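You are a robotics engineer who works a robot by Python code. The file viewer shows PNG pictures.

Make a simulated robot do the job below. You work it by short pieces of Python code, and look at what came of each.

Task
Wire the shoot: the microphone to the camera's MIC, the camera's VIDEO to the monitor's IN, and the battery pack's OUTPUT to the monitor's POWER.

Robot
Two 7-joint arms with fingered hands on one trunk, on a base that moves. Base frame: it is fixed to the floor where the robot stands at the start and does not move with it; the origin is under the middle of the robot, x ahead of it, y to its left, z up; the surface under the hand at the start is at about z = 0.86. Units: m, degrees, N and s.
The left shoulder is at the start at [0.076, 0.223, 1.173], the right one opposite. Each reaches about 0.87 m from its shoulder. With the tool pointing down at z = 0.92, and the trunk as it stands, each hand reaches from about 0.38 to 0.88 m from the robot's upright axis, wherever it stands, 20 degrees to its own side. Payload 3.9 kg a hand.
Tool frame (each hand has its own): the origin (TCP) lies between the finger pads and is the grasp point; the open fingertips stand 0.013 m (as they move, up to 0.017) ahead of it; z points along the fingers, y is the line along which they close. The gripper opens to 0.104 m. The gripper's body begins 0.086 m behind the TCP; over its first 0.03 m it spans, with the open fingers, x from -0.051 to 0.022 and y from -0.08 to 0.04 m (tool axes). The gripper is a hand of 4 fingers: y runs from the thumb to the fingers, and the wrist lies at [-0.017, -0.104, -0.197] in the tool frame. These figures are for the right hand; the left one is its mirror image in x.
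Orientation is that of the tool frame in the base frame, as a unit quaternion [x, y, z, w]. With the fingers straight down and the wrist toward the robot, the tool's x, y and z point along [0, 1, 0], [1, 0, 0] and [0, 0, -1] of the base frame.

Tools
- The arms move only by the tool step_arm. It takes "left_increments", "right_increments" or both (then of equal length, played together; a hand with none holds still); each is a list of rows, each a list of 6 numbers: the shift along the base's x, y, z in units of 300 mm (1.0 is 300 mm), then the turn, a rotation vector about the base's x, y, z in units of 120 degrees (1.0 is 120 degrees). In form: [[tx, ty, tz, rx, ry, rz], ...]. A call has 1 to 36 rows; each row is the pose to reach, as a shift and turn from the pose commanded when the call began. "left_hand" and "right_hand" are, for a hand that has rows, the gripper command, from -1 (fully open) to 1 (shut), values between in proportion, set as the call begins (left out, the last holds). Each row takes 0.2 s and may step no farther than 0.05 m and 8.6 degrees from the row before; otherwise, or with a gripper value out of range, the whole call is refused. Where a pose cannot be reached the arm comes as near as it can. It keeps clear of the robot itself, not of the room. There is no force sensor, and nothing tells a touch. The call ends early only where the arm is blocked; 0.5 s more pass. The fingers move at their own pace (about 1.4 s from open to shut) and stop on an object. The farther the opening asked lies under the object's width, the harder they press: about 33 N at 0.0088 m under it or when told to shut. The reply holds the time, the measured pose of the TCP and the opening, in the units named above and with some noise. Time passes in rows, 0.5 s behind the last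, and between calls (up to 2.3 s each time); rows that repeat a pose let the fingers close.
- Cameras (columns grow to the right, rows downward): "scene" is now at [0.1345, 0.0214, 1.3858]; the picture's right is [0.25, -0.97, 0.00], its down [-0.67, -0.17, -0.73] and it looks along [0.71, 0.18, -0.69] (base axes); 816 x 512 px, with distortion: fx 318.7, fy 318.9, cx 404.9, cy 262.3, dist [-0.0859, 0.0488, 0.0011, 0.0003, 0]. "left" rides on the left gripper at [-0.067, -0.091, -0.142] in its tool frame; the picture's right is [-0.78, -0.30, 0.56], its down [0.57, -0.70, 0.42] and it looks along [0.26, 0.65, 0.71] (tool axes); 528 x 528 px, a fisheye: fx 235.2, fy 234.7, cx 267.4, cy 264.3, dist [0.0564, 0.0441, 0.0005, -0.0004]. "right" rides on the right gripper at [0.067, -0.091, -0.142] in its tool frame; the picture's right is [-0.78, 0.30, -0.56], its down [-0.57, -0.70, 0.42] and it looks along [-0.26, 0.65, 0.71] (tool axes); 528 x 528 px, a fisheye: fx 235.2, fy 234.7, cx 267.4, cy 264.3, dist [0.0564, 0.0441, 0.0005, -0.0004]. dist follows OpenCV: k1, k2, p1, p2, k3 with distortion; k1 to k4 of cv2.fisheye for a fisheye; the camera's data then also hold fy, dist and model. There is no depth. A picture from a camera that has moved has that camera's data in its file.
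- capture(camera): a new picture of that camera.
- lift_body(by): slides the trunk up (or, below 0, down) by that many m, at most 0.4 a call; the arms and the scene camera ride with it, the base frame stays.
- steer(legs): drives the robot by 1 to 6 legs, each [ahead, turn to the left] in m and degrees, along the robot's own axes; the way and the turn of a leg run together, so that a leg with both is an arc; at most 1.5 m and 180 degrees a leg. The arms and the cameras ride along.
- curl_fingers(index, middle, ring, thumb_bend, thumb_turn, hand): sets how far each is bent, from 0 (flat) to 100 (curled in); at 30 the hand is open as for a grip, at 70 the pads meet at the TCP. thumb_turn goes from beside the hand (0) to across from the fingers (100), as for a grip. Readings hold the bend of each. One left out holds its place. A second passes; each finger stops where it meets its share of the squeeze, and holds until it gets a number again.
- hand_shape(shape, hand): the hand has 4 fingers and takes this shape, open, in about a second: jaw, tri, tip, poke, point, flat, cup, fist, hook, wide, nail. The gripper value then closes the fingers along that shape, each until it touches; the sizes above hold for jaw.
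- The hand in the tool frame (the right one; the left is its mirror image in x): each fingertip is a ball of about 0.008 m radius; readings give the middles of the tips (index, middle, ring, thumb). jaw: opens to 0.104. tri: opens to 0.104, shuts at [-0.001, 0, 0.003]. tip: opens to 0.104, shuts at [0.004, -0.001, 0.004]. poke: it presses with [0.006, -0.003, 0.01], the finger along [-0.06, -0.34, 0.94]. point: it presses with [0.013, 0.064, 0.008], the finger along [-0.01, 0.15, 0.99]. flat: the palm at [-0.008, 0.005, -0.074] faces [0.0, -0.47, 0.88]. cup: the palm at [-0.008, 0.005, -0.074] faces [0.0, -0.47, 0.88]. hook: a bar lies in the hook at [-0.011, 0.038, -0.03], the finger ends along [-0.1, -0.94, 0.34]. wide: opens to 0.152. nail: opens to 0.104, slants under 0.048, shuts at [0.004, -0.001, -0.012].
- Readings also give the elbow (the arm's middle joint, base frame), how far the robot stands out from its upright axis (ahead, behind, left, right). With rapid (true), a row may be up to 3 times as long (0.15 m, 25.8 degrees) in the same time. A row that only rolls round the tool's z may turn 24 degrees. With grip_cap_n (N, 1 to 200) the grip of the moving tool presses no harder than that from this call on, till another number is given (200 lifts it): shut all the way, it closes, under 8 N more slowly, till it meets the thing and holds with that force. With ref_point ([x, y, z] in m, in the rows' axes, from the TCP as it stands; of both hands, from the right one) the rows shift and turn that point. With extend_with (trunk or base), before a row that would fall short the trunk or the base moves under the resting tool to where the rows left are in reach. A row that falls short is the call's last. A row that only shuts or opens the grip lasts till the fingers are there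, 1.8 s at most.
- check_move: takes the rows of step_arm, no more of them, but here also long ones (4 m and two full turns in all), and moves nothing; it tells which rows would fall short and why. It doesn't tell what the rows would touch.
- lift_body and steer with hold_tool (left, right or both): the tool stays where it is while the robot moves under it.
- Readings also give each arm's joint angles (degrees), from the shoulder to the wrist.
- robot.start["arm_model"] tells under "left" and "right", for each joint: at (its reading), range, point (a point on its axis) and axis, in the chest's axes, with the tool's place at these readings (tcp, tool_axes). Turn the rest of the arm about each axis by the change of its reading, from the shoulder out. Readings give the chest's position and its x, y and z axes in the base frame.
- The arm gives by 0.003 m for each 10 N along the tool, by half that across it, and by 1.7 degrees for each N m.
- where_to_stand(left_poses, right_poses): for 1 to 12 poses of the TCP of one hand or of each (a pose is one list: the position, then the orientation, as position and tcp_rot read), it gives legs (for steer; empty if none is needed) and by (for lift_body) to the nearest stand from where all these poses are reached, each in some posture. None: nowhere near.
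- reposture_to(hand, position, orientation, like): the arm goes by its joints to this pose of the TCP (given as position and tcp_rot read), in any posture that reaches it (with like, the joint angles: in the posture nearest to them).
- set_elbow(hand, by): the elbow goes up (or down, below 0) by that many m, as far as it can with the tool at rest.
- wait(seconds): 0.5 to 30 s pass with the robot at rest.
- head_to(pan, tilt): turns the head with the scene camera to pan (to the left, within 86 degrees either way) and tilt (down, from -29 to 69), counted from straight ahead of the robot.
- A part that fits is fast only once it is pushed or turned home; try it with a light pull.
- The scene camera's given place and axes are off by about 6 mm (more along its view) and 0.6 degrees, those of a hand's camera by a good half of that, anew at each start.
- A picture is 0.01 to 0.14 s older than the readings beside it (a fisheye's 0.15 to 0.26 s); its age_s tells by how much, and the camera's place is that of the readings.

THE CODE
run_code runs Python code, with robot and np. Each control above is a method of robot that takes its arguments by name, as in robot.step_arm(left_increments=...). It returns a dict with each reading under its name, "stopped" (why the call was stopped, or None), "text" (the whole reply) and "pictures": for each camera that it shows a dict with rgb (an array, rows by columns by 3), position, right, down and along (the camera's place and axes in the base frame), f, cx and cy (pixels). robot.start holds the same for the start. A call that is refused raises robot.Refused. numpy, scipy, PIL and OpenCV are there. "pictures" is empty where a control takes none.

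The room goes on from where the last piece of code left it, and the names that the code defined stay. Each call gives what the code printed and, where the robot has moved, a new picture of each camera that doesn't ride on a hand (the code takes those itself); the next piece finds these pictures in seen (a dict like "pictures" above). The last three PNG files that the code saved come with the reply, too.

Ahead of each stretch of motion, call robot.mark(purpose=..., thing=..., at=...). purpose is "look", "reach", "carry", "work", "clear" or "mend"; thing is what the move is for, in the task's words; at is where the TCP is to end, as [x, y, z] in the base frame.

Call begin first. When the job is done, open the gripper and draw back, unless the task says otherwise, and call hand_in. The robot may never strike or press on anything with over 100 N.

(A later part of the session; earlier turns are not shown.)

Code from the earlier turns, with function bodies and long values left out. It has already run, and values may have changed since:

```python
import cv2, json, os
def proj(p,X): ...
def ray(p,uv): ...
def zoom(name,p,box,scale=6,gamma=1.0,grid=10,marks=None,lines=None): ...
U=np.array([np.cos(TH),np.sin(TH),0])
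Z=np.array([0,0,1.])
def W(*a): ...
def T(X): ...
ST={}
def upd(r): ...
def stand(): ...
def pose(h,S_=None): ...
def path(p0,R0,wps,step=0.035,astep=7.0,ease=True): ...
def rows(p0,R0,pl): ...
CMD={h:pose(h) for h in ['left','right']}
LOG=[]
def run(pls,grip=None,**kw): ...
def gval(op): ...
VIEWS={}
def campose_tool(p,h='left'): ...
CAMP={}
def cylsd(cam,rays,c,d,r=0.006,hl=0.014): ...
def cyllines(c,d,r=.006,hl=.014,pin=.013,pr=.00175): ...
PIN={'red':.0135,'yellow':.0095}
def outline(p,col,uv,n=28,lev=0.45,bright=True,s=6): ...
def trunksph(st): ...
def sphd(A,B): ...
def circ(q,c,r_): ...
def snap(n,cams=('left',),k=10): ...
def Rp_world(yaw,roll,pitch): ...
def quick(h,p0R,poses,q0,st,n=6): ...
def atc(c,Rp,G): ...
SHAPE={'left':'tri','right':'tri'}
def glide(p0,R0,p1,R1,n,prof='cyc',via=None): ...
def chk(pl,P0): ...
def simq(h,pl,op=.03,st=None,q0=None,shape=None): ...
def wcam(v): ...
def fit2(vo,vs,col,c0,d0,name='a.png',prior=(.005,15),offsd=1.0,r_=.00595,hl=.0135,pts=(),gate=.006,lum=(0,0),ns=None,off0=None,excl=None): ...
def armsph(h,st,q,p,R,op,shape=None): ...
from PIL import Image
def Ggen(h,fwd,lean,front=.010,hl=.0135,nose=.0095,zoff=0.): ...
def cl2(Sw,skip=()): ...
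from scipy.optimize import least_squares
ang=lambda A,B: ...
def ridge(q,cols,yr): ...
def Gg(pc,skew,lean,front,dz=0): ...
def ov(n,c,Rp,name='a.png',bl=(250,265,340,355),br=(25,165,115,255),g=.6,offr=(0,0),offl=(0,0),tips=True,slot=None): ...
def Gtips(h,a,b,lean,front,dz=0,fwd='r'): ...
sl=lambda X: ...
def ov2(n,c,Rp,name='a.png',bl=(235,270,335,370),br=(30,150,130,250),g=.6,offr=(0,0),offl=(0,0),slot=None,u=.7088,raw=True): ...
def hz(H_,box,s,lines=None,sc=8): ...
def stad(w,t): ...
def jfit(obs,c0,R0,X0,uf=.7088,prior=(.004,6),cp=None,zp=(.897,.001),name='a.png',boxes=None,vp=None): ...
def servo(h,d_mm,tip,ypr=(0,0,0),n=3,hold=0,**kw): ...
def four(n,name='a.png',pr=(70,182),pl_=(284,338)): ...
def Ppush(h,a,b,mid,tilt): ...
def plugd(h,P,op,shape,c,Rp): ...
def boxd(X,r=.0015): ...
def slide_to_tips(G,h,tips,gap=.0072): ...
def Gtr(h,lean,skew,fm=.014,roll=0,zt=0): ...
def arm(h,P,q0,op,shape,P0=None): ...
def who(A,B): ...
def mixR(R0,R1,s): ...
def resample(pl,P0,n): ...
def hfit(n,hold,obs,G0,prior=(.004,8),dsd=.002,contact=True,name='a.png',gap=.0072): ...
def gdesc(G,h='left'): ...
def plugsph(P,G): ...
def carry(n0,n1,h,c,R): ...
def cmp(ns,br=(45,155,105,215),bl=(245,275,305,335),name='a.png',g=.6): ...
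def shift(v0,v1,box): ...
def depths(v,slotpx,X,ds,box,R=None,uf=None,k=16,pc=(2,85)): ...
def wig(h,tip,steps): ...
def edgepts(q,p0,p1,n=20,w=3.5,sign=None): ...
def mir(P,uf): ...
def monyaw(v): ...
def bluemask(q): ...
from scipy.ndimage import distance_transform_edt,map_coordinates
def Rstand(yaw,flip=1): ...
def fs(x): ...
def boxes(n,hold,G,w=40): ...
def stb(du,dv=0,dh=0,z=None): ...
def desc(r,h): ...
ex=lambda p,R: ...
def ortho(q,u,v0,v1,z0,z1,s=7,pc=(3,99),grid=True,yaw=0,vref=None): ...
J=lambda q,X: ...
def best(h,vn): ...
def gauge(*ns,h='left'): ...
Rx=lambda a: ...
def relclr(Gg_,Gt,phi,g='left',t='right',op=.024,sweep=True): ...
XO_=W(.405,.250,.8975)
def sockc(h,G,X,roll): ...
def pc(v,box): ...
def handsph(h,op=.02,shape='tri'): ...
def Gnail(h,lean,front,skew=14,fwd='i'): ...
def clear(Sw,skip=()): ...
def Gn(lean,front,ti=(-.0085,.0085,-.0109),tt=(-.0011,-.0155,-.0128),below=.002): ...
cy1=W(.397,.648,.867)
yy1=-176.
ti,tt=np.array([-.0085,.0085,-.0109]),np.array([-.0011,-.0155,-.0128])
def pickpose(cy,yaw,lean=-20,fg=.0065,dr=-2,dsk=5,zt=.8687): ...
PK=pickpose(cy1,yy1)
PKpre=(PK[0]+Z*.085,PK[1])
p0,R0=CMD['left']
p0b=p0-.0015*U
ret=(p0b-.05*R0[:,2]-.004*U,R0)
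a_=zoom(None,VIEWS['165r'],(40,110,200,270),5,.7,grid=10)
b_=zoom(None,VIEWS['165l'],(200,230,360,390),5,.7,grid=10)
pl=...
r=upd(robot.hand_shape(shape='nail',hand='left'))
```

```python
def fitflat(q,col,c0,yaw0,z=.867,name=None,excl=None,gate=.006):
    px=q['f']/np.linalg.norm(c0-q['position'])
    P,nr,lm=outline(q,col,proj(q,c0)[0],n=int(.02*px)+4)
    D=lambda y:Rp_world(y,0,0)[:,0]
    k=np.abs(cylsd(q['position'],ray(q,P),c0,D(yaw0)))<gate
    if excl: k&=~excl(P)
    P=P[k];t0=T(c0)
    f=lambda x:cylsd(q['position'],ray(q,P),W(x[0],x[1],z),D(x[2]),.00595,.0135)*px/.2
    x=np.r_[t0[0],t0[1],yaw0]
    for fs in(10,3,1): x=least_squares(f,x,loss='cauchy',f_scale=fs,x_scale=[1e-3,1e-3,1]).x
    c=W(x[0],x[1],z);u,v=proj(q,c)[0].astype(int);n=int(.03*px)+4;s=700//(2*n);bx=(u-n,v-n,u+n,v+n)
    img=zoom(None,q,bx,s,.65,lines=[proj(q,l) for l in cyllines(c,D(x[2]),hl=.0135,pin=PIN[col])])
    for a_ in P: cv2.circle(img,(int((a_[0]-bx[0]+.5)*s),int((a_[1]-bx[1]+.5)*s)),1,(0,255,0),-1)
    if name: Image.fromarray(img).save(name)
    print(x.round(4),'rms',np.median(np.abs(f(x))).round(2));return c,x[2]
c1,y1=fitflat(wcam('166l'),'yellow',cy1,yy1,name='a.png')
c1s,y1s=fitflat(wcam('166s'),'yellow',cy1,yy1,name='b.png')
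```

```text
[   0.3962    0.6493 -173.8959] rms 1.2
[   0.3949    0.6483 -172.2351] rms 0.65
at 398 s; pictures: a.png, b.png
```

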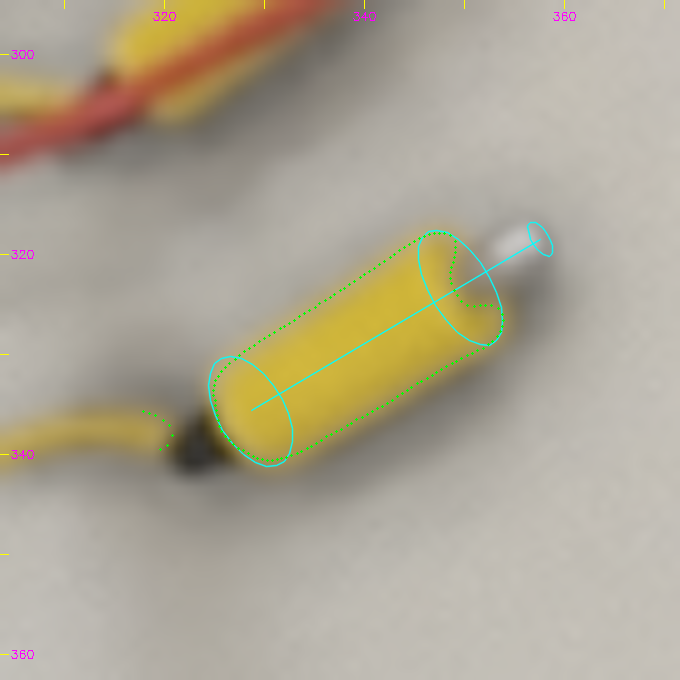

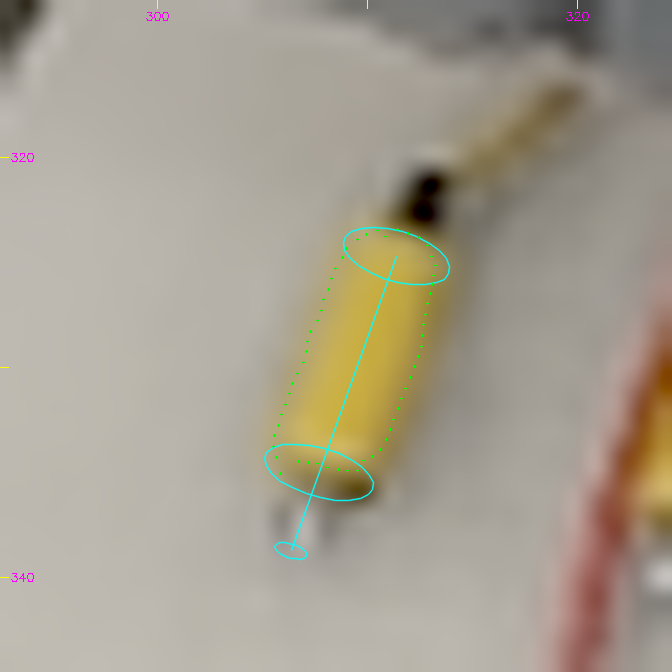

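```python
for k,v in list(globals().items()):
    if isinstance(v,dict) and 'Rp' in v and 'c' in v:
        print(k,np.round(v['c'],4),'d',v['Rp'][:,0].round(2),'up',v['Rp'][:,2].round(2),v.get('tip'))
for i,l in enumerate(LOG):
    pass
print(len(LOG))
last=None
for l in LOG:
    for h in('left','right'):
        pass
print(list(VIEWS.keys()))
```

```text
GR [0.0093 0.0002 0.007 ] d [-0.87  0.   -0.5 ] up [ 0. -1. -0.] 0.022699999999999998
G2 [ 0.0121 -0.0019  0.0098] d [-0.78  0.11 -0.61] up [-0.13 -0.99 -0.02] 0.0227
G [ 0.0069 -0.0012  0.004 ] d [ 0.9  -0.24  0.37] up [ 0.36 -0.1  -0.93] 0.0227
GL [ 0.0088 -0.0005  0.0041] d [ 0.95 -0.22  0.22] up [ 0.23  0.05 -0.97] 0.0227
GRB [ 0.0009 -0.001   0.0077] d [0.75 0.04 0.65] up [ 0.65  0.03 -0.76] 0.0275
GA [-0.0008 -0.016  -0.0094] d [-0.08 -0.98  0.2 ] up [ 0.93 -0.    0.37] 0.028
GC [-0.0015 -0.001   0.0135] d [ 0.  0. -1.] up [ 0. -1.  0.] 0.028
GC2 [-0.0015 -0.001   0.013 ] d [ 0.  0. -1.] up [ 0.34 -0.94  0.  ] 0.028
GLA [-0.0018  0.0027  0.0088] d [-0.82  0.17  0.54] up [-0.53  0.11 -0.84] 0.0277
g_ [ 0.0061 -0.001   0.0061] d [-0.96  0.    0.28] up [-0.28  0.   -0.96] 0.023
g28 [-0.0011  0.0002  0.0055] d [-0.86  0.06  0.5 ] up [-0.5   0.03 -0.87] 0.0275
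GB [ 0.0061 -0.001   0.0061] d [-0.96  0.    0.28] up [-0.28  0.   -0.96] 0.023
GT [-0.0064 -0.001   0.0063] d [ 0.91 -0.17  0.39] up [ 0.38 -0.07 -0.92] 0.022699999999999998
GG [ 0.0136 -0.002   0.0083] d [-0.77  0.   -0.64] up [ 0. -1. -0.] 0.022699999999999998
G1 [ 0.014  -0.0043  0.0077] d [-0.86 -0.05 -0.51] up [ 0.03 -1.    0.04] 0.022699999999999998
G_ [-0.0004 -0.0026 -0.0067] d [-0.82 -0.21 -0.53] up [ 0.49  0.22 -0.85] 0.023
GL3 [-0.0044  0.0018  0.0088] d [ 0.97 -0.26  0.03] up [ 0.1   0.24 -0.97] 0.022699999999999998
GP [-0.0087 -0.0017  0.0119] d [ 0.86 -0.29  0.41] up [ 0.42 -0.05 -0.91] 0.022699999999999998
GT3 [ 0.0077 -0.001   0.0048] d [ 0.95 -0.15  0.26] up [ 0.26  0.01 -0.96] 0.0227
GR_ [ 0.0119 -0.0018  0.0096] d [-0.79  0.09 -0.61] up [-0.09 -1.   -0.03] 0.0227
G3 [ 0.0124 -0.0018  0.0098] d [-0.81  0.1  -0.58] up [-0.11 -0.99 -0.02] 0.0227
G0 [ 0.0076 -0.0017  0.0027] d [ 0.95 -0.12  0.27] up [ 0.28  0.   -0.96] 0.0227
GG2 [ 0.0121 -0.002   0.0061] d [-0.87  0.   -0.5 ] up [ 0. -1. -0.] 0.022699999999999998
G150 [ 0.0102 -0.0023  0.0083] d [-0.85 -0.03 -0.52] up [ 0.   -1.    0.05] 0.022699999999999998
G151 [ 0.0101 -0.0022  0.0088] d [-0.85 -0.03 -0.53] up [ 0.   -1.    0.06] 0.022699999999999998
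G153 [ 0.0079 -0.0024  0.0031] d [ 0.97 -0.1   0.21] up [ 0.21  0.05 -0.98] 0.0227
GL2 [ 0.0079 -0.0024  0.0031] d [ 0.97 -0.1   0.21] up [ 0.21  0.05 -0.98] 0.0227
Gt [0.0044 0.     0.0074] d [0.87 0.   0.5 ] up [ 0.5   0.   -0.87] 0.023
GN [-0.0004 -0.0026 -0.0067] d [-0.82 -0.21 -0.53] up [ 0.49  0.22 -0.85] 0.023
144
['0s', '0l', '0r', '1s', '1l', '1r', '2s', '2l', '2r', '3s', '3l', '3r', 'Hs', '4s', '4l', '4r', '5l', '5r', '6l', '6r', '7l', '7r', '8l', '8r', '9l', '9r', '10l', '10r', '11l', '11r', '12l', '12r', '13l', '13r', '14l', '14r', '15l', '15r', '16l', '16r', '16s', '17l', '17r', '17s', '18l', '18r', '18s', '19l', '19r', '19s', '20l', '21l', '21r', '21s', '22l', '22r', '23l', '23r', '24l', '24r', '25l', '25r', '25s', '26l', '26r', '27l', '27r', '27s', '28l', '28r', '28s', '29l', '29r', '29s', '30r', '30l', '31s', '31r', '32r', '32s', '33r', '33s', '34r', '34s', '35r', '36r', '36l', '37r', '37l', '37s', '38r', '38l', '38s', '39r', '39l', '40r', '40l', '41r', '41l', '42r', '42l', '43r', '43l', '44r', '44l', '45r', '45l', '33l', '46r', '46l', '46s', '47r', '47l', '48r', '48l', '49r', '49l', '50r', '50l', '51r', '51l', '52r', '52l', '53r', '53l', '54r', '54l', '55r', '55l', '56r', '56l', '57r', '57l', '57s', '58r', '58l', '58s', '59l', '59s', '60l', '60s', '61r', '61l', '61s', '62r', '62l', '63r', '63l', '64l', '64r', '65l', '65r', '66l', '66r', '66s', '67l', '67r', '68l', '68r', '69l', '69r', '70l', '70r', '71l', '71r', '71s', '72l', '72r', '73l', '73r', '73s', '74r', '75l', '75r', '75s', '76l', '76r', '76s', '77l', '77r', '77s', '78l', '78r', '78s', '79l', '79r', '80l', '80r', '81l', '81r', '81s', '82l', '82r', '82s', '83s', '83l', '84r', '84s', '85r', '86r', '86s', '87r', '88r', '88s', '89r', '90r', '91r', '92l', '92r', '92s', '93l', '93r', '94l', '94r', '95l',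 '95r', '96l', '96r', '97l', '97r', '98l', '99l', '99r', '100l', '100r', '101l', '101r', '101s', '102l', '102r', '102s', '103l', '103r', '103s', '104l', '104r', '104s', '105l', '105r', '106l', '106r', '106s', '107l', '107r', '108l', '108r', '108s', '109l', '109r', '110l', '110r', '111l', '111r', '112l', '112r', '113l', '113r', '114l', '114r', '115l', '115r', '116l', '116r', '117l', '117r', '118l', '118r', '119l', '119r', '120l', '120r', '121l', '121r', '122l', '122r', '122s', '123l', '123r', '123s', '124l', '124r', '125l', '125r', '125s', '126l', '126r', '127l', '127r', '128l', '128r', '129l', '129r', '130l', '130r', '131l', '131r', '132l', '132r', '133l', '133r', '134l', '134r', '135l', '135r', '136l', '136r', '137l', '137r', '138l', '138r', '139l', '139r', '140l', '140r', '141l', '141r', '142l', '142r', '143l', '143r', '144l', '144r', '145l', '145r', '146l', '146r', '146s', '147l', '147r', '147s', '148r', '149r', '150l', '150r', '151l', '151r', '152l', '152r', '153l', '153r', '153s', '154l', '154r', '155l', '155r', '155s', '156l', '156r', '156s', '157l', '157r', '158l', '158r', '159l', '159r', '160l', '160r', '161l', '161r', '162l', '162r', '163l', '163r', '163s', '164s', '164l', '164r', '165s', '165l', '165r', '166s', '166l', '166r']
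at 398 s; pictures: none, as the robot has not moved
```

```python
cy1=W(.3958,.649,.867);yy1=-173.5
print(ti,tt)
PK=pickpose(cy1,yy1);print(T(PK[0]))
P1=(PK[0]+.024*Z,PK[1])
pl=glide(*CMD['left'],*P1,6,'trap')
print(chk(pl,CMD['left']));simq('left',pl+[PK],op=.02)
run({'left':pl},{'left':gval(.021)})
print(ST['left_fingertips'])
snap('167',('scene','left'),10)
q=wcam('167l');c1,y1=fitflat(q,'yellow',cy1,yy1,name='a.png')
t_,R_=best('left','167l');print([T(t_+R_@np.array(f)).round(4) for f in ST['left_fingertips']])
zoom('b.png',q,(220,230,380,390),5,.7,grid=10,lines=[circ(q,t_+R_@np.array(f),.008) for f in ST['left_fingertips']])
```

```text
[-0.0085  0.0085 -0.0109] [-0.0011 -0.0155 -0.0128]
[0.39817824 0.64594976 0.85956187]
(np.float64(0.017), np.float64(0.7))
left 7 rows err 0.0001 margin 9 q [  26.   92.  -67.  109.  155.  -18. -118.] elbow [0.11 0.83 1.31] {'table': (-0.0, 6, 6)}
left t 399.4 uvz [0.3957 0.6459 0.8825] err mm [-2.4 -0.1 -1.1] rot err [-0.03  0.04  0.15] open 0.0258 q [28.6, 96.4, -67.9, 113.5, 155.7, -17.8, -116.5] elbow [0.1  0.83 1.33] chest z 1.3059
["left joints allow a turn about the tool's z of: [220.0, -80.0]"]
[[-0.0092, 0.0187, -0.0122], [0.0107, -0.0028, -0.0464], [0.0303, -0.0067, -0.054], [-0.0005, -0.0219, -0.0128]]
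[   0.3967    0.6501 -171.2946] rms 1.82
[array([0.3898, 0.6256, 0.8937]), array([0.39  , 0.6533, 0.9292]), array([0.4039, 0.6633, 0.942 ]), array([0.3861, 0.6669, 0.8916])]
at 399 s; pictures: scene, a.png, b.png
```

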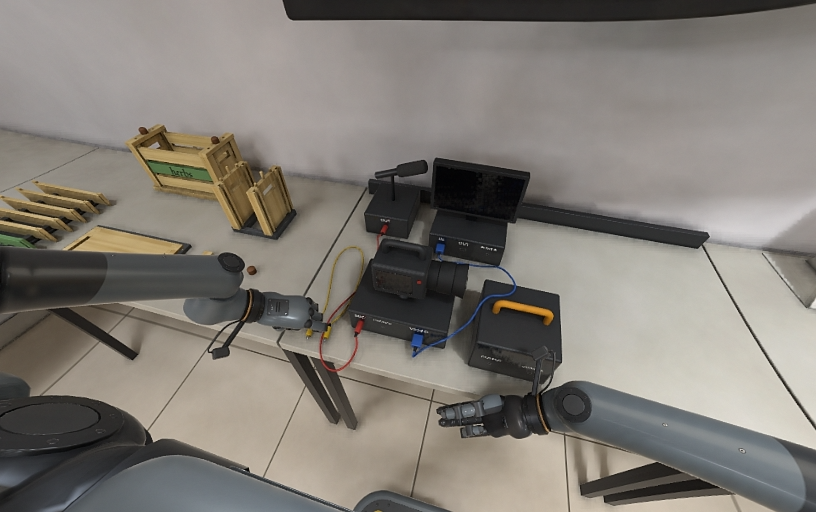

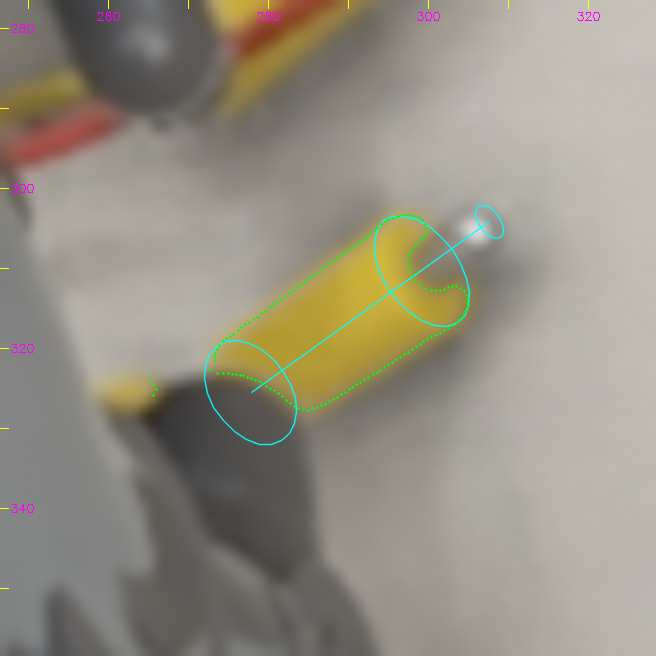

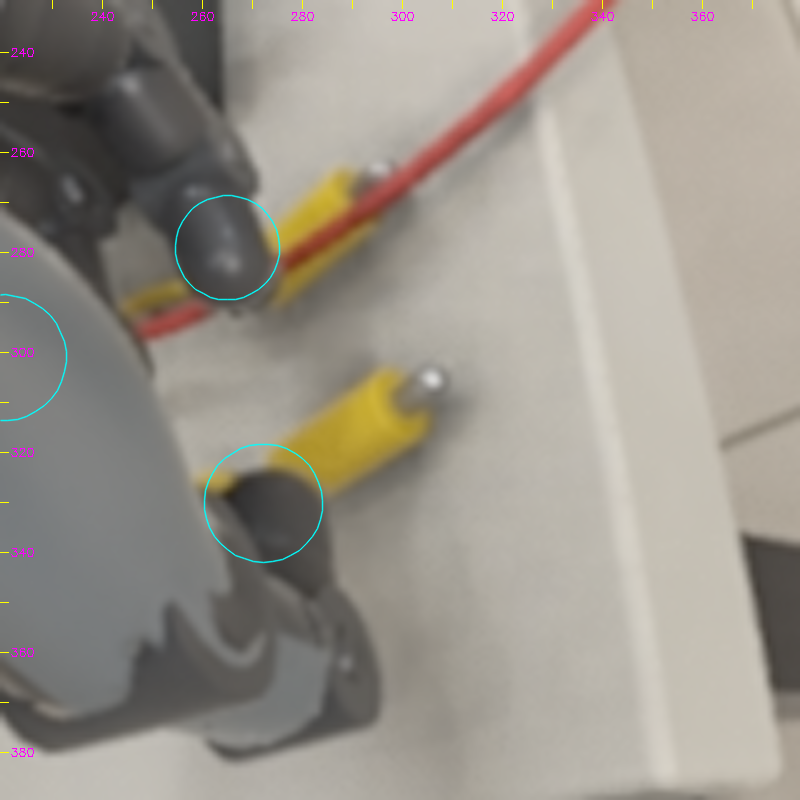

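```python
def cordpts(q,col,box):
    x0,y0,x1,y1=box;I=q['rgbf'][y0:y1,x0:x1];s=(I[...,0]-I[...,1]) if col=='red' else (I[...,1]-I[...,2])
    return s
qs=wcam('166s');ql=wcam('166l')
for uv in[(323.5,330),(322,335),(320.8,340),(320.2,345),(325.5,325.5),(328,321)]:
    r=ray(qs,uv)[0];zs=np.arange(.861,.90,.0005);P=qs['position']+np.outer((zs-qs['position'][2])/r[2],r);px=proj(ql,P)
    I=np.stack([map_coordinates(ql['rgbf'][...,c],[px[:,1],px[:,0]],order=1) for c in range(3)],-1);s=I[:,0]-I[:,1];j=s.argmax();print(uv,T(P[j]).round(4),s[j].round())
for h in['left']:
    print(T(CMD[h][0]),T(pose(h)[0]),T(campose_tool(VIEWS['167l'],h)[0]),T(best(h,'167l')[0]))
```

```text
(323.5, 330) [0.4006 0.6148 0.872 ] 83.0
(322, 335) [0.3887 0.6135 0.8705] 86.0
(320.8, 340) [0.3775 0.6119 0.868 ] 90.0
(320.2, 345) [0.3667 0.6088 0.866 ] 91.0
(325.5, 325.5) [0.4124 0.615  0.8725] 86.0
(328, 321) [0.4247 0.6141 0.873 ] 82.0
[0.39817824 0.64594976 0.88356187] [0.39573536 0.64585767 0.8825    ] [0.3972745  0.64570905 0.88192393] [0.3970627  0.64583883 0.88266193]
at 399 s; pictures: none, as the robot has not moved
```

```python
cy1=W(.3962,.6495,.867);yy1=-174
PK=pickpose(cy1,yy1);off=CMD['left'][0]-best('left','167l')[0];off[2]=.0005
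PKc=(PK[0]+off,PK[1])
run({'left':glide(*CMD['left'],*PKc,4,'trap')})
print(ST['left_fingertips'],ST['left_opening'])
snap('168',('left',),10)
q=wcam('168l');t_,R_=best('left','168l');print([T(t_+R_@np.array(f)).round(4) for f in ST['left_fingertips']]);gauge('167','168')
zoom('b.png',q,(230,250,330,350),8,.7,grid=10,lines=[circ(q,t_+R_@np.array(f),.008) for f in ST['left_fingertips']]+[proj(q,l) for l in cyllines(cy1,Rp_world(yy1,0,0)[:,0],hl=.0135,pin=.0095)])
```

```text
left t 400.7 uvz [0.3984 0.647  0.8606] err mm [-1.2  0.4  0.5] rot err [-0.11 -0.14  0.06] open 0.0219 q [19.1, 91.2, -58.8, 110.2, 147.8, -18.7, -112.9] elbow [0.1  0.83 1.3 ] chest z 1.308
["left joints allow a turn about the tool's z of: [230.0, -90.0]"]
[[-0.0088, 0.0175, -0.0116], [0.0105, -0.0041, -0.0457], [0.0303, -0.0067, -0.054], [-0.0018, -0.0185, -0.0133]] 0.0219
[array([0.3917, 0.6277, 0.8706]), array([0.3916, 0.6553, 0.9058]), array([0.4058, 0.664 , 0.9196]), array([0.3877, 0.6641, 0.8696])]
167 pitch -0.01 at [396.5 645.8 882.2] give [-1.7 -0.2 -1.3] rot [0.04 0.01 0.08] [[-0.0092, 0.0187, -0.0122], [0.0107, -0.0028, -0.0464], [0.0303, -0.0067, -0.054], [-0.0005, -0.0219, -0.0128]]
168 pitch 0.01 at [398.5 646.6 860.2] give [-1.1  0.   0.2] rot [ 0.03 -0.15  0.03] [[-0.0088, 0.0175, -0.0116], [0.0105, -0.0041, -0.0457], [0.0303, -0.0067, -0.054], [-0.0018, -0.0185, -0.0133]]
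at 401 s; pictures: scene, b.png
```

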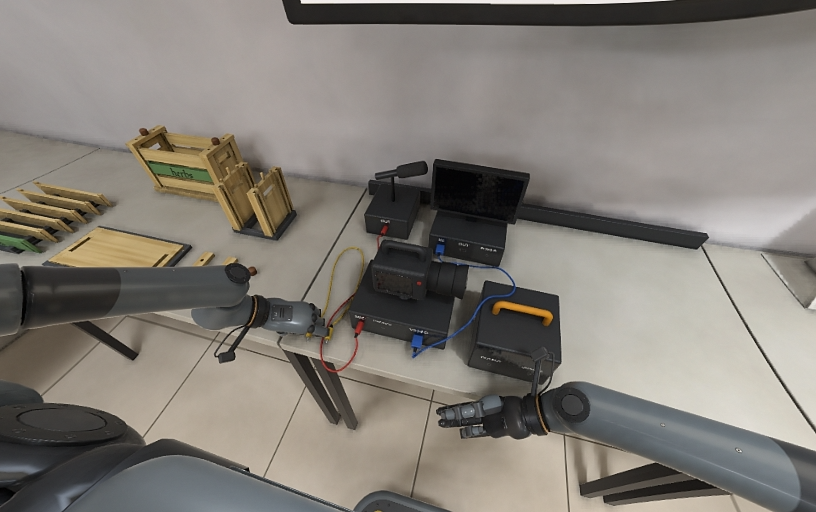

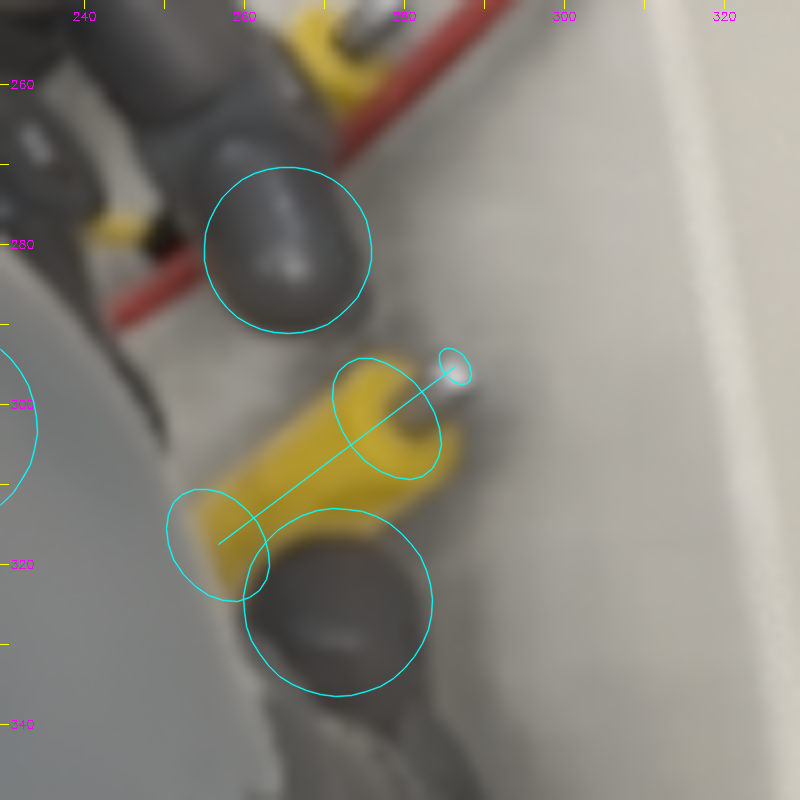

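```python
p,R=CMD['left'];P2=(p-.001*Z,R)
run({'left':[P2]*6},{'left':1},grip_cap_n=5)
print(ST['left_fingertips'],ST['left_opening'],ST['left_bend'])
snap('169',('left',),10)
q=wcam('169l');t_,R_=best('left','169l');print([T(t_+R_@np.array(f)).round(4) for f in ST['left_fingertips']]);gauge('169')
zoom('b.png',q,(230,250,330,350),8,.7,grid=10,lines=[circ(q,t_+R_@np.array(f),.008) for f in ST['left_fingertips']]+[proj(q,l) for l in cyllines(cy1,Rp_world(yy1,0,0)[:,0],hl=.0135,pin=.0095)])
```

```text
left t 402.6 uvz [0.3987 0.6462 0.8594] err mm [-0.9 -0.3  0.3] rot err [ 0.01 -0.12 -0.04] open 0.0065 q [19.1, 91.0, -58.9, 110.0, 147.7, -18.6, -112.9] elbow [0.1  0.83 1.3 ] chest z 1.308
["left joints allow a turn about the tool's z of: [230.0, -90.0]"]
[[-0.0077, 0.0075, -0.0117], [0.0106, -0.0048, -0.0519], [0.0299, -0.0065, -0.0611], [-0.0019, -0.0139, -0.0134]] 0.0065 [75.0, 97.0, 100.0, 50.0, 100.0]
[array([0.3902, 0.6371, 0.8682]), array([0.3896, 0.6557, 0.9101]), array([0.4034, 0.6634, 0.9246]), array([0.3891, 0.6593, 0.8687])]
169 pitch -0.01 at [398.8 645.9 858.4] give [-0.8 -0.7 -0.7] rot [ 0.06 -0.06 -0.05] [[-0.0077, 0.0075, -0.0117], [0.0106, -0.0048, -0.0519], [0.0299, -0.0065, -0.0611], [-0.0019, -0.0139, -0.0134]]
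at 403 s; pictures: scene, b.png
```

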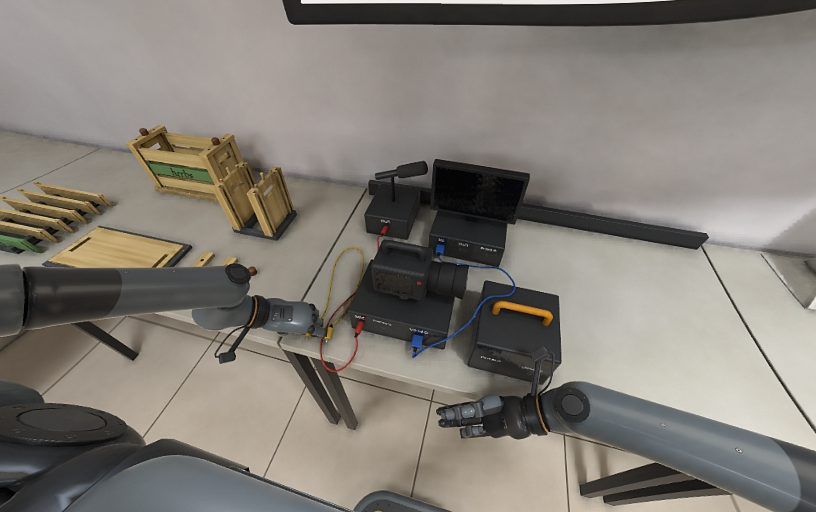

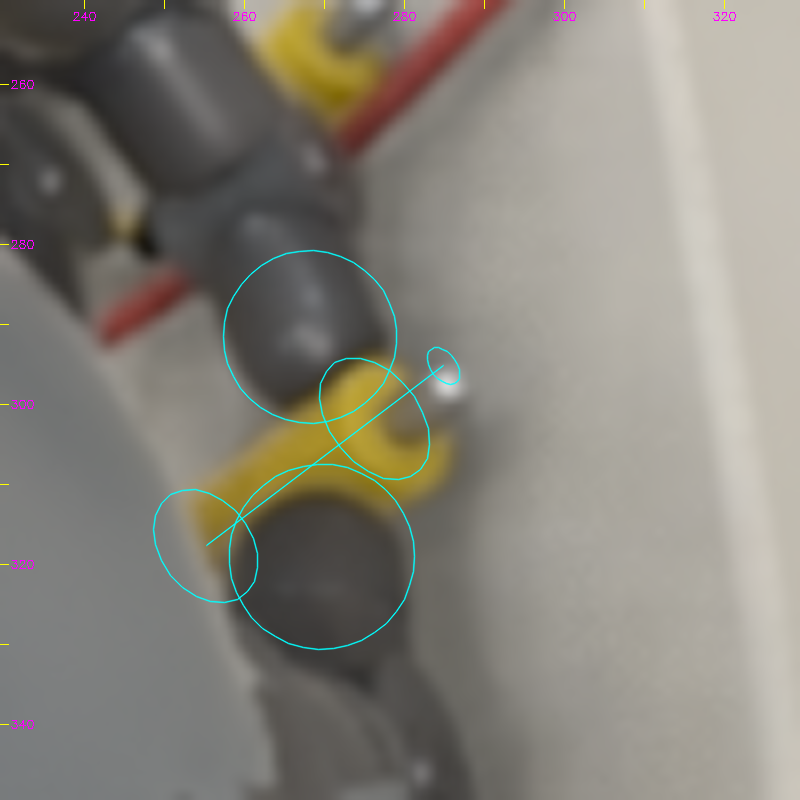

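```python
robot.mark(purpose='carry',thing="the power lead",at=W(.40,.68,1.5).round(3).tolist())
p,R=CMD['left']
run({'left':[(p+z*Z,R) for z in(.004,.011,.019,.027,.033)]})
print(ST['left_fingertips'],ST['left_opening'],ST['left_bend'])
snap('170',('left','scene','right'),10)
t_,R_=best('left','169l');cL=R_.T@(W(.3950,.6488,.867)-t_);dL=R_.T@Rp_world(-172,0,0)[:,0];print(cL,dL)
cL,dL=fit2('170l',[],'yellow',cL,dL,prior=(.001,6))
zoom('b.png',VIEWS['170s'],(280,280,360,360),10,.8,grid=10)
```

```text
left t 404.0 uvz [0.3991 0.6453 0.8935] err mm [-0.6 -1.3  1.4] rot err [ 0.01 -0.12 -0.04] open 0.0065 q [16.9, 96.3, -54.2, 115.3, 146.2, -18.8, -108.0] elbow [0.09 0.83 1.33] chest z 1.3072
["left joints allow a turn about the tool's z of: [220.0, -80.0]"]
[[-0.0077, 0.0075, -0.0117], [0.0105, -0.0022, -0.0559], [0.0298, -0.0044, -0.0614], [-0.0019, -0.0139, -0.0134]] 0.0065 [75.0, 100.0, 100.0, 50.0, 100.0]
[-0.00023478 -0.00256622 -0.00937886] [-0.93318028 -0.13288586 -0.33394   ]
c [-0.0017 -0.004  -0.0078] d [-0.846 -0.263 -0.464] off [] | world c [0.3933 0.6491 0.899 ] d [-0.991  0.015  0.132]
at 404 s; pictures: scene, a.png, b.png
```

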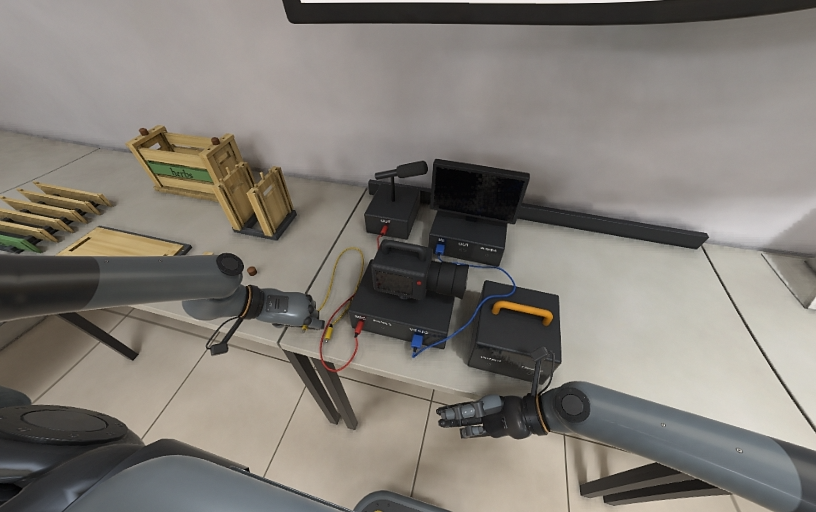

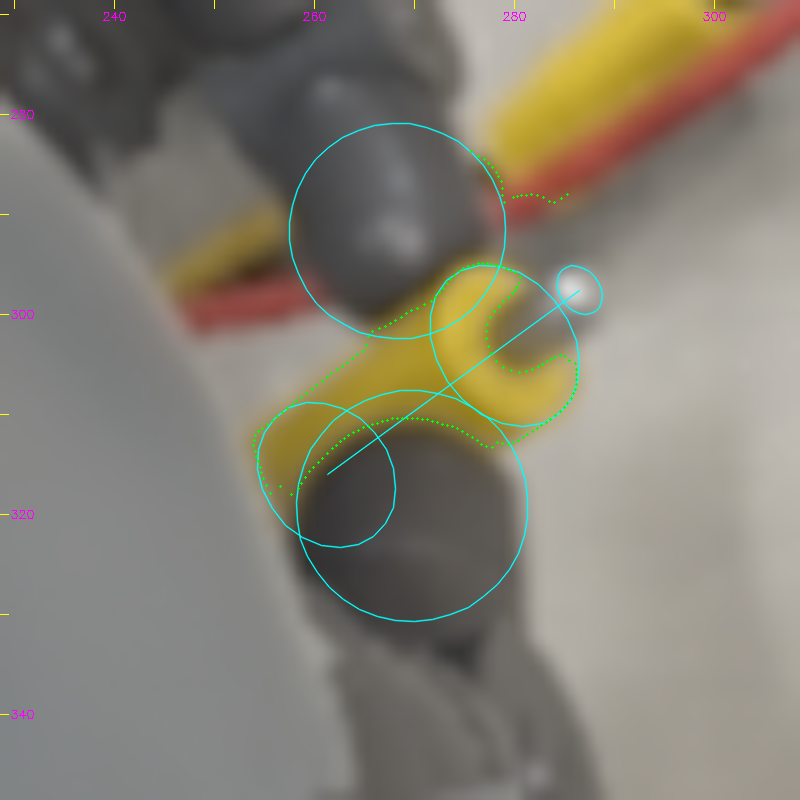

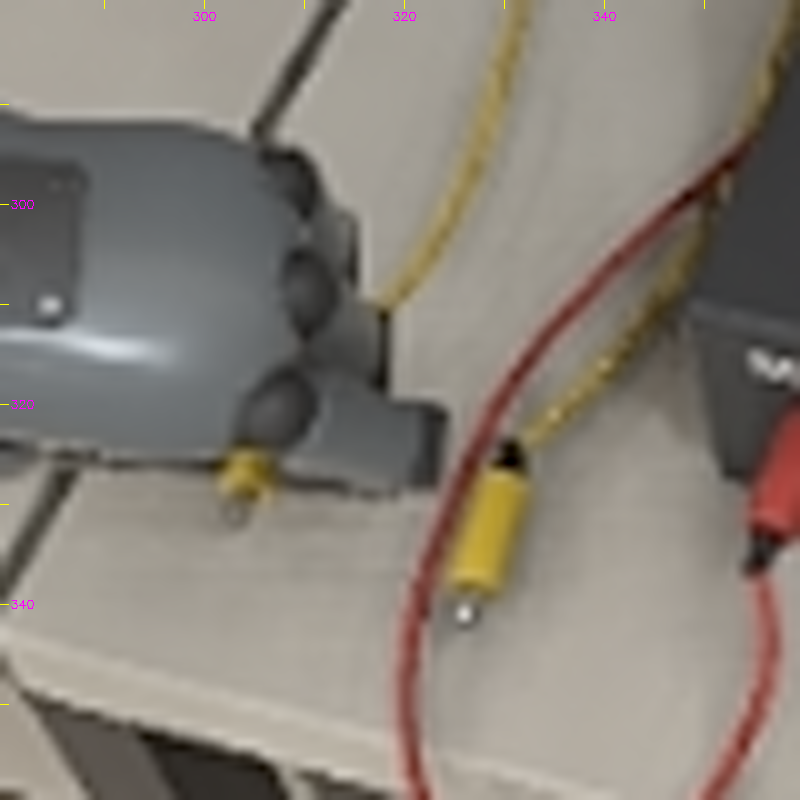

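```python
st=stand()
GY=Ggen('right','r',33,front=.013)
qr0=np.array(ST['right_joint angles'])
for roll in(20,0,-15,-25,-35,-45):
    P,cl=sockc('right',GY,XO_,roll);q,em,mm=quick('right',CMD['right'],[P],qr0,st,10);C=P[0]+P[1]@CAMP['right'];As=armsph('right',st,q,*P,.008,'trik')
    print(roll,cl,'q',q.round(),'em %.4f mm %.0f'%(em,mm),'cam',T(C).round(3),'wrist',T(As[-13,:3]).round(2),'z',T(P[1][:,2]).round(2),{k:round(v[0],3) for k,v in cl2(As).items() if v[0]<.03})
print(handsph('right',.008,'trik').round(3))
```

```text
20 (5, 'bat', 10) q [ 18.  53. -71. 130. 163.  57. 171.] em 0.1254 mm 1 cam [0.246 0.193 1.009] wrist [0.22 0.21 1.07] z [ 0.54 -0.29 -0.79] {'bat': np.float64(0.005), 'table': np.float64(0.02)}
0 (4, 'bat', 15) q [  1.  56. -55. 129. 163.  30. 171.] em 0.1190 mm 1 cam [0.246 0.159 0.983] wrist [0.23 0.16 1.05] z [ 0.54 -0.   -0.84] {'bat': np.float64(0.004), 'table': np.float64(0.024)}
-15 (4, 'bat', 15) q [ 14.  66. -68. 117. -28.  -2.  31.] em 0.0000 mm 15 cam [0.246 0.14  0.956] wrist [0.25 0.09 0.98] z [ 0.54  0.22 -0.81] {'bat': np.float64(0.004), 'table': np.float64(0.025)}
-25 (4, 'bat', 15) q [ -1.  58. -52. 111. -31.  13.  29.] em 0.0000 mm 16 cam [0.246 0.131 0.936] wrist [0.25 0.08 0.96] z [ 0.54  0.35 -0.76] {'bat': np.float64(0.004), 'table': np.float64(0.023)}
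-35 (4, 'bat', 15) q [ -9.  50. -43. 105. -31.  26.  27.] em 0.0000 mm 16 cam [0.246 0.127 0.915] wrist [0.25 0.07 0.93] z [ 0.54  0.48 -0.69] {'bat': np.float64(0.004), 'table': np.float64(0.021)}
-45 (4, 'bat', 15) q [-12.  42. -38.  98. -29.  38.  25.] em 0.0000 mm 16 cam [0.246 0.125 0.893] wrist [0.24 0.07 0.9 ] z [ 0.54  0.59 -0.59] {'bat': np.float64(0.004), 'table': np.float64(0.019)}
[[ 0.007  0.012  0.003  0.008]
 [ 0.008  0.023 -0.014  0.01 ]
 [ 0.009  0.034 -0.034  0.012]
 [ 0.012  0.03  -0.052  0.011]
 [ 0.012  0.028 -0.076  0.014]
 [ 0.001 -0.012  0.002  0.009]
 [ 0.001 -0.023 -0.018  0.011]
 [ 0.    -0.031 -0.045  0.015]
 [ 0.    -0.034 -0.07   0.017]
 [ 0.    -0.035 -0.09   0.018]
 [-0.011  0.012  0.004  0.008]
 [-0.011  0.023 -0.014  0.01 ]
 [-0.011  0.034 -0.034  0.012]
 [-0.011  0.03  -0.052  0.011]
 [-0.011  0.028 -0.076  0.014]
 [-0.034  0.025 -0.037  0.012]
 [-0.032  0.    -0.044  0.01 ]
 [-0.03  -0.004 -0.063  0.009]
 [-0.034  0.025 -0.058  0.01 ]
 [-0.034  0.024 -0.078  0.013]
 [ 0.002 -0.005 -0.087  0.021]
 [-0.03  -0.005 -0.087  0.021]
 [ 0.    -0.03  -0.105  0.023]
 [-0.028 -0.03  -0.105  0.026]
 [-0.015 -0.055 -0.125  0.034]
 [-0.017 -0.072 -0.153  0.036]
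 [-0.017 -0.104 -0.197  0.038]
 [ 0.07  -0.097 -0.149  0.022]
 [ 0.04  -0.085 -0.148  0.012]]
at 404 s; pictures: none, as the robot has not moved
```

```python
def airpose(c,az,G,d=None):
    # az: heading of the hand's z (deg from +u toward +v)
    d=-Z if d is None else d;up=-W(np.cos(np.radians(az)),np.sin(np.radians(az)),0);up=up-d*(up@d);up/=np.linalg.norm(up)
    return atc(c,np.stack([d,np.cross(up,d),up],1),G)
PO={r_:sockc('right',GY,XO_-.016*U,r_)[0] for r_ in(-20,-25,-35)}
for cpos in[(0.28,0.45,0.91),(0.29,0.50,0.93),(0.27,0.40,0.88)]:
  for az in(30,45,60,75,90,105):
    P=airpose(W(*cpos),az,GY);q,em,mm=quick('right',CMD['right'],[P],qr0,st,10);As=armsph('right',st,q,*P,.03,'trik')
    q2,em2,mm2=quick('right',P,[PO[-25]],q,st,16)
    print(cpos,az,'q',q.round(),'em %.4f mm %.0f'%(em,mm),'rot %.0f'%ang(P[1],CMD['right'][1]),'->',q2.round(),'em %.4f mm %.0f'%(em2,mm2),'rot %.0f'%ang(P[1],PO[-25][1]),{k:round(v[0],3) for k,v in cl2(As).items() if v[0]<.03},'trunk %.3f'%sphd(As[:-4],trunksph(st)))
```

```text
(0.28, 0.45, 0.91) 30 q [-28.  -3. -70.  87. -92. -73. 162.] em 0.0001 mm 10 rot 95 -> [  45.   72.  -92.  111. -126.  -20.  151.] em 0.0001 mm 14 rot 142 {} trunk -0.124
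(0.28, 0.45, 0.91) 45 q [-24.   7. -71.  97. -84. -61. 154.] em 0.0001 mm 11 rot 89 -> [  49.   72.  -97.  111. -122.  -22.  148.] em 0.0000 mm 21 rot 132 {} trunk -0.086
(0.28, 0.45, 0.91) 60 q [-18.  17. -71. 105. -74. -50. 147.] em 0.0001 mm 13 rot 84 -> [  49.   72.  -97.  111. -122.  -22.  148.] em 0.0000 mm 24 rot 123 {} trunk -0.064
(0.28, 0.45, 0.91) 75 q [-11.  26. -72. 110. -60. -39. 138.] em 0.0001 mm 14 rot 81 -> [  46.   72.  -94.  111. -125.  -20.  150.] em 0.0000 mm 22 rot 114 {} trunk -0.030
(0.28, 0.45, 0.91) 90 q [ -5.  32. -70. 113. -42. -28. 123.] em 0.0001 mm 16 rot 81 -> [-16.  43. -30. 108. -71.  29.  57.] em 0.0001 mm 30 rot 107 {} trunk 0.002
(0.28, 0.45, 0.91) 105 q [  6.  37. -72. 116. -15. -20. 103.] em 0.0000 mm 17 rot 83 -> [ -9.  53. -42. 110. -53.  19.  46.] em 0.0000 mm 27 rot 100 {} trunk 0.043
(0.29, 0.5, 0.93) 30 q [-19. -11. -76.  79. -85. -81. 161.] em 0.0001 mm 11 rot 95 -> [  49.   72.  -97.  111. -122.  -22.  148.] em 0.0001 mm 17 rot 142 {} trunk -0.139
(0.29, 0.5, 0.93) 45 q [-14.   0. -78.  91. -77. -71. 152.] em 0.0001 mm 12 rot 89 -> [  57.   70. -108.  110. -113.  -27.  142.] em 0.0000 mm 23 rot 132 {} trunk -0.101
(0.29, 0.5, 0.93) 60 q [ -6.  11. -79. 100. -65. -62. 146.] em 0.0001 mm 13 rot 84 -> [  56.   70. -107.  110. -114.  -26.  143.] em 0.0000 mm 29 rot 123 {} trunk -0.056
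(0.29, 0.5, 0.93) 75 q [  1.  20. -79. 107. -53. -51. 139.] em 0.0001 mm 14 rot 81 -> [  51.   71. -101.  110. -119.  -23.  146.] em 0.0000 mm 26 rot 114 {} trunk -0.021
(0.29, 0.5, 0.93) 90 q [  7.  26. -78. 111. -39. -38. 129.] em 0.0001 mm 16 rot 81 -> [  47.   72.  -95.  111. -124.  -21.  149.] em 0.0001 mm 22 rot 107 {} trunk 0.013
(0.29, 0.5, 0.93) 105 q [ 14.  30. -77. 113. -16. -27. 109.] em 0.0000 mm 17 rot 83 -> [-11.  51. -39. 109. -57.  21.  48.] em 0.0000 mm 28 rot 100 {} trunk 0.047
(0.27, 0.4, 0.88) 30 q [ -37.    2.  -62.   91. -100.  -62.  168.] em 0.0001 mm 4 rot 95 -> [  38.   73.  -84.  113. -136.  -16.  159.] em 0.0001 mm 7 rot 142 {} trunk -0.103
(0.27, 0.4, 0.88) 45 q [-36.  10. -60.  99. -96. -47. 161.] em 0.0001 mm 11 rot 89 -> [  40.   73.  -86.  112. -133.  -17.  157.] em 0.0000 mm 13 rot 132 {} trunk -0.101
(0.27, 0.4, 0.88) 60 q [-36.  17. -55. 105. -90. -30. 153.] em 0.0001 mm 13 rot 84 -> [  42.   73.  -88.  112. -131.  -18.  155.] em 0.0000 mm 17 rot 123 {} trunk -0.081
(0.27, 0.4, 0.88) 75 q [-28.  25. -56. 109. -71. -20. 139.] em 0.0001 mm 15 rot 81 -> [  41.   73.  -88.  112. -131.  -18.  155.] em 0.0000 mm 16 rot 114 {} trunk -0.047
(0.27, 0.4, 0.88) 90 q [-18.  33. -60. 113. -41. -15. 114.] em 0.0001 mm 16 rot 81 -> [-14.  45. -33. 108. -68.  27.  55.] em 0.0000 mm 31 rot 107 {} trunk -0.013
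(0.27, 0.4, 0.88) 105 q [ -2.  43. -67. 116. -11. -12.  95.] em 0.0001 mm 17 rot 83 -> [ -8.  55. -44. 111. -48.  17.  42.] em 0.0000 mm 28 rot 100 {} trunk 0.033
at 404 s; pictures: none, as the robot has not moved
```

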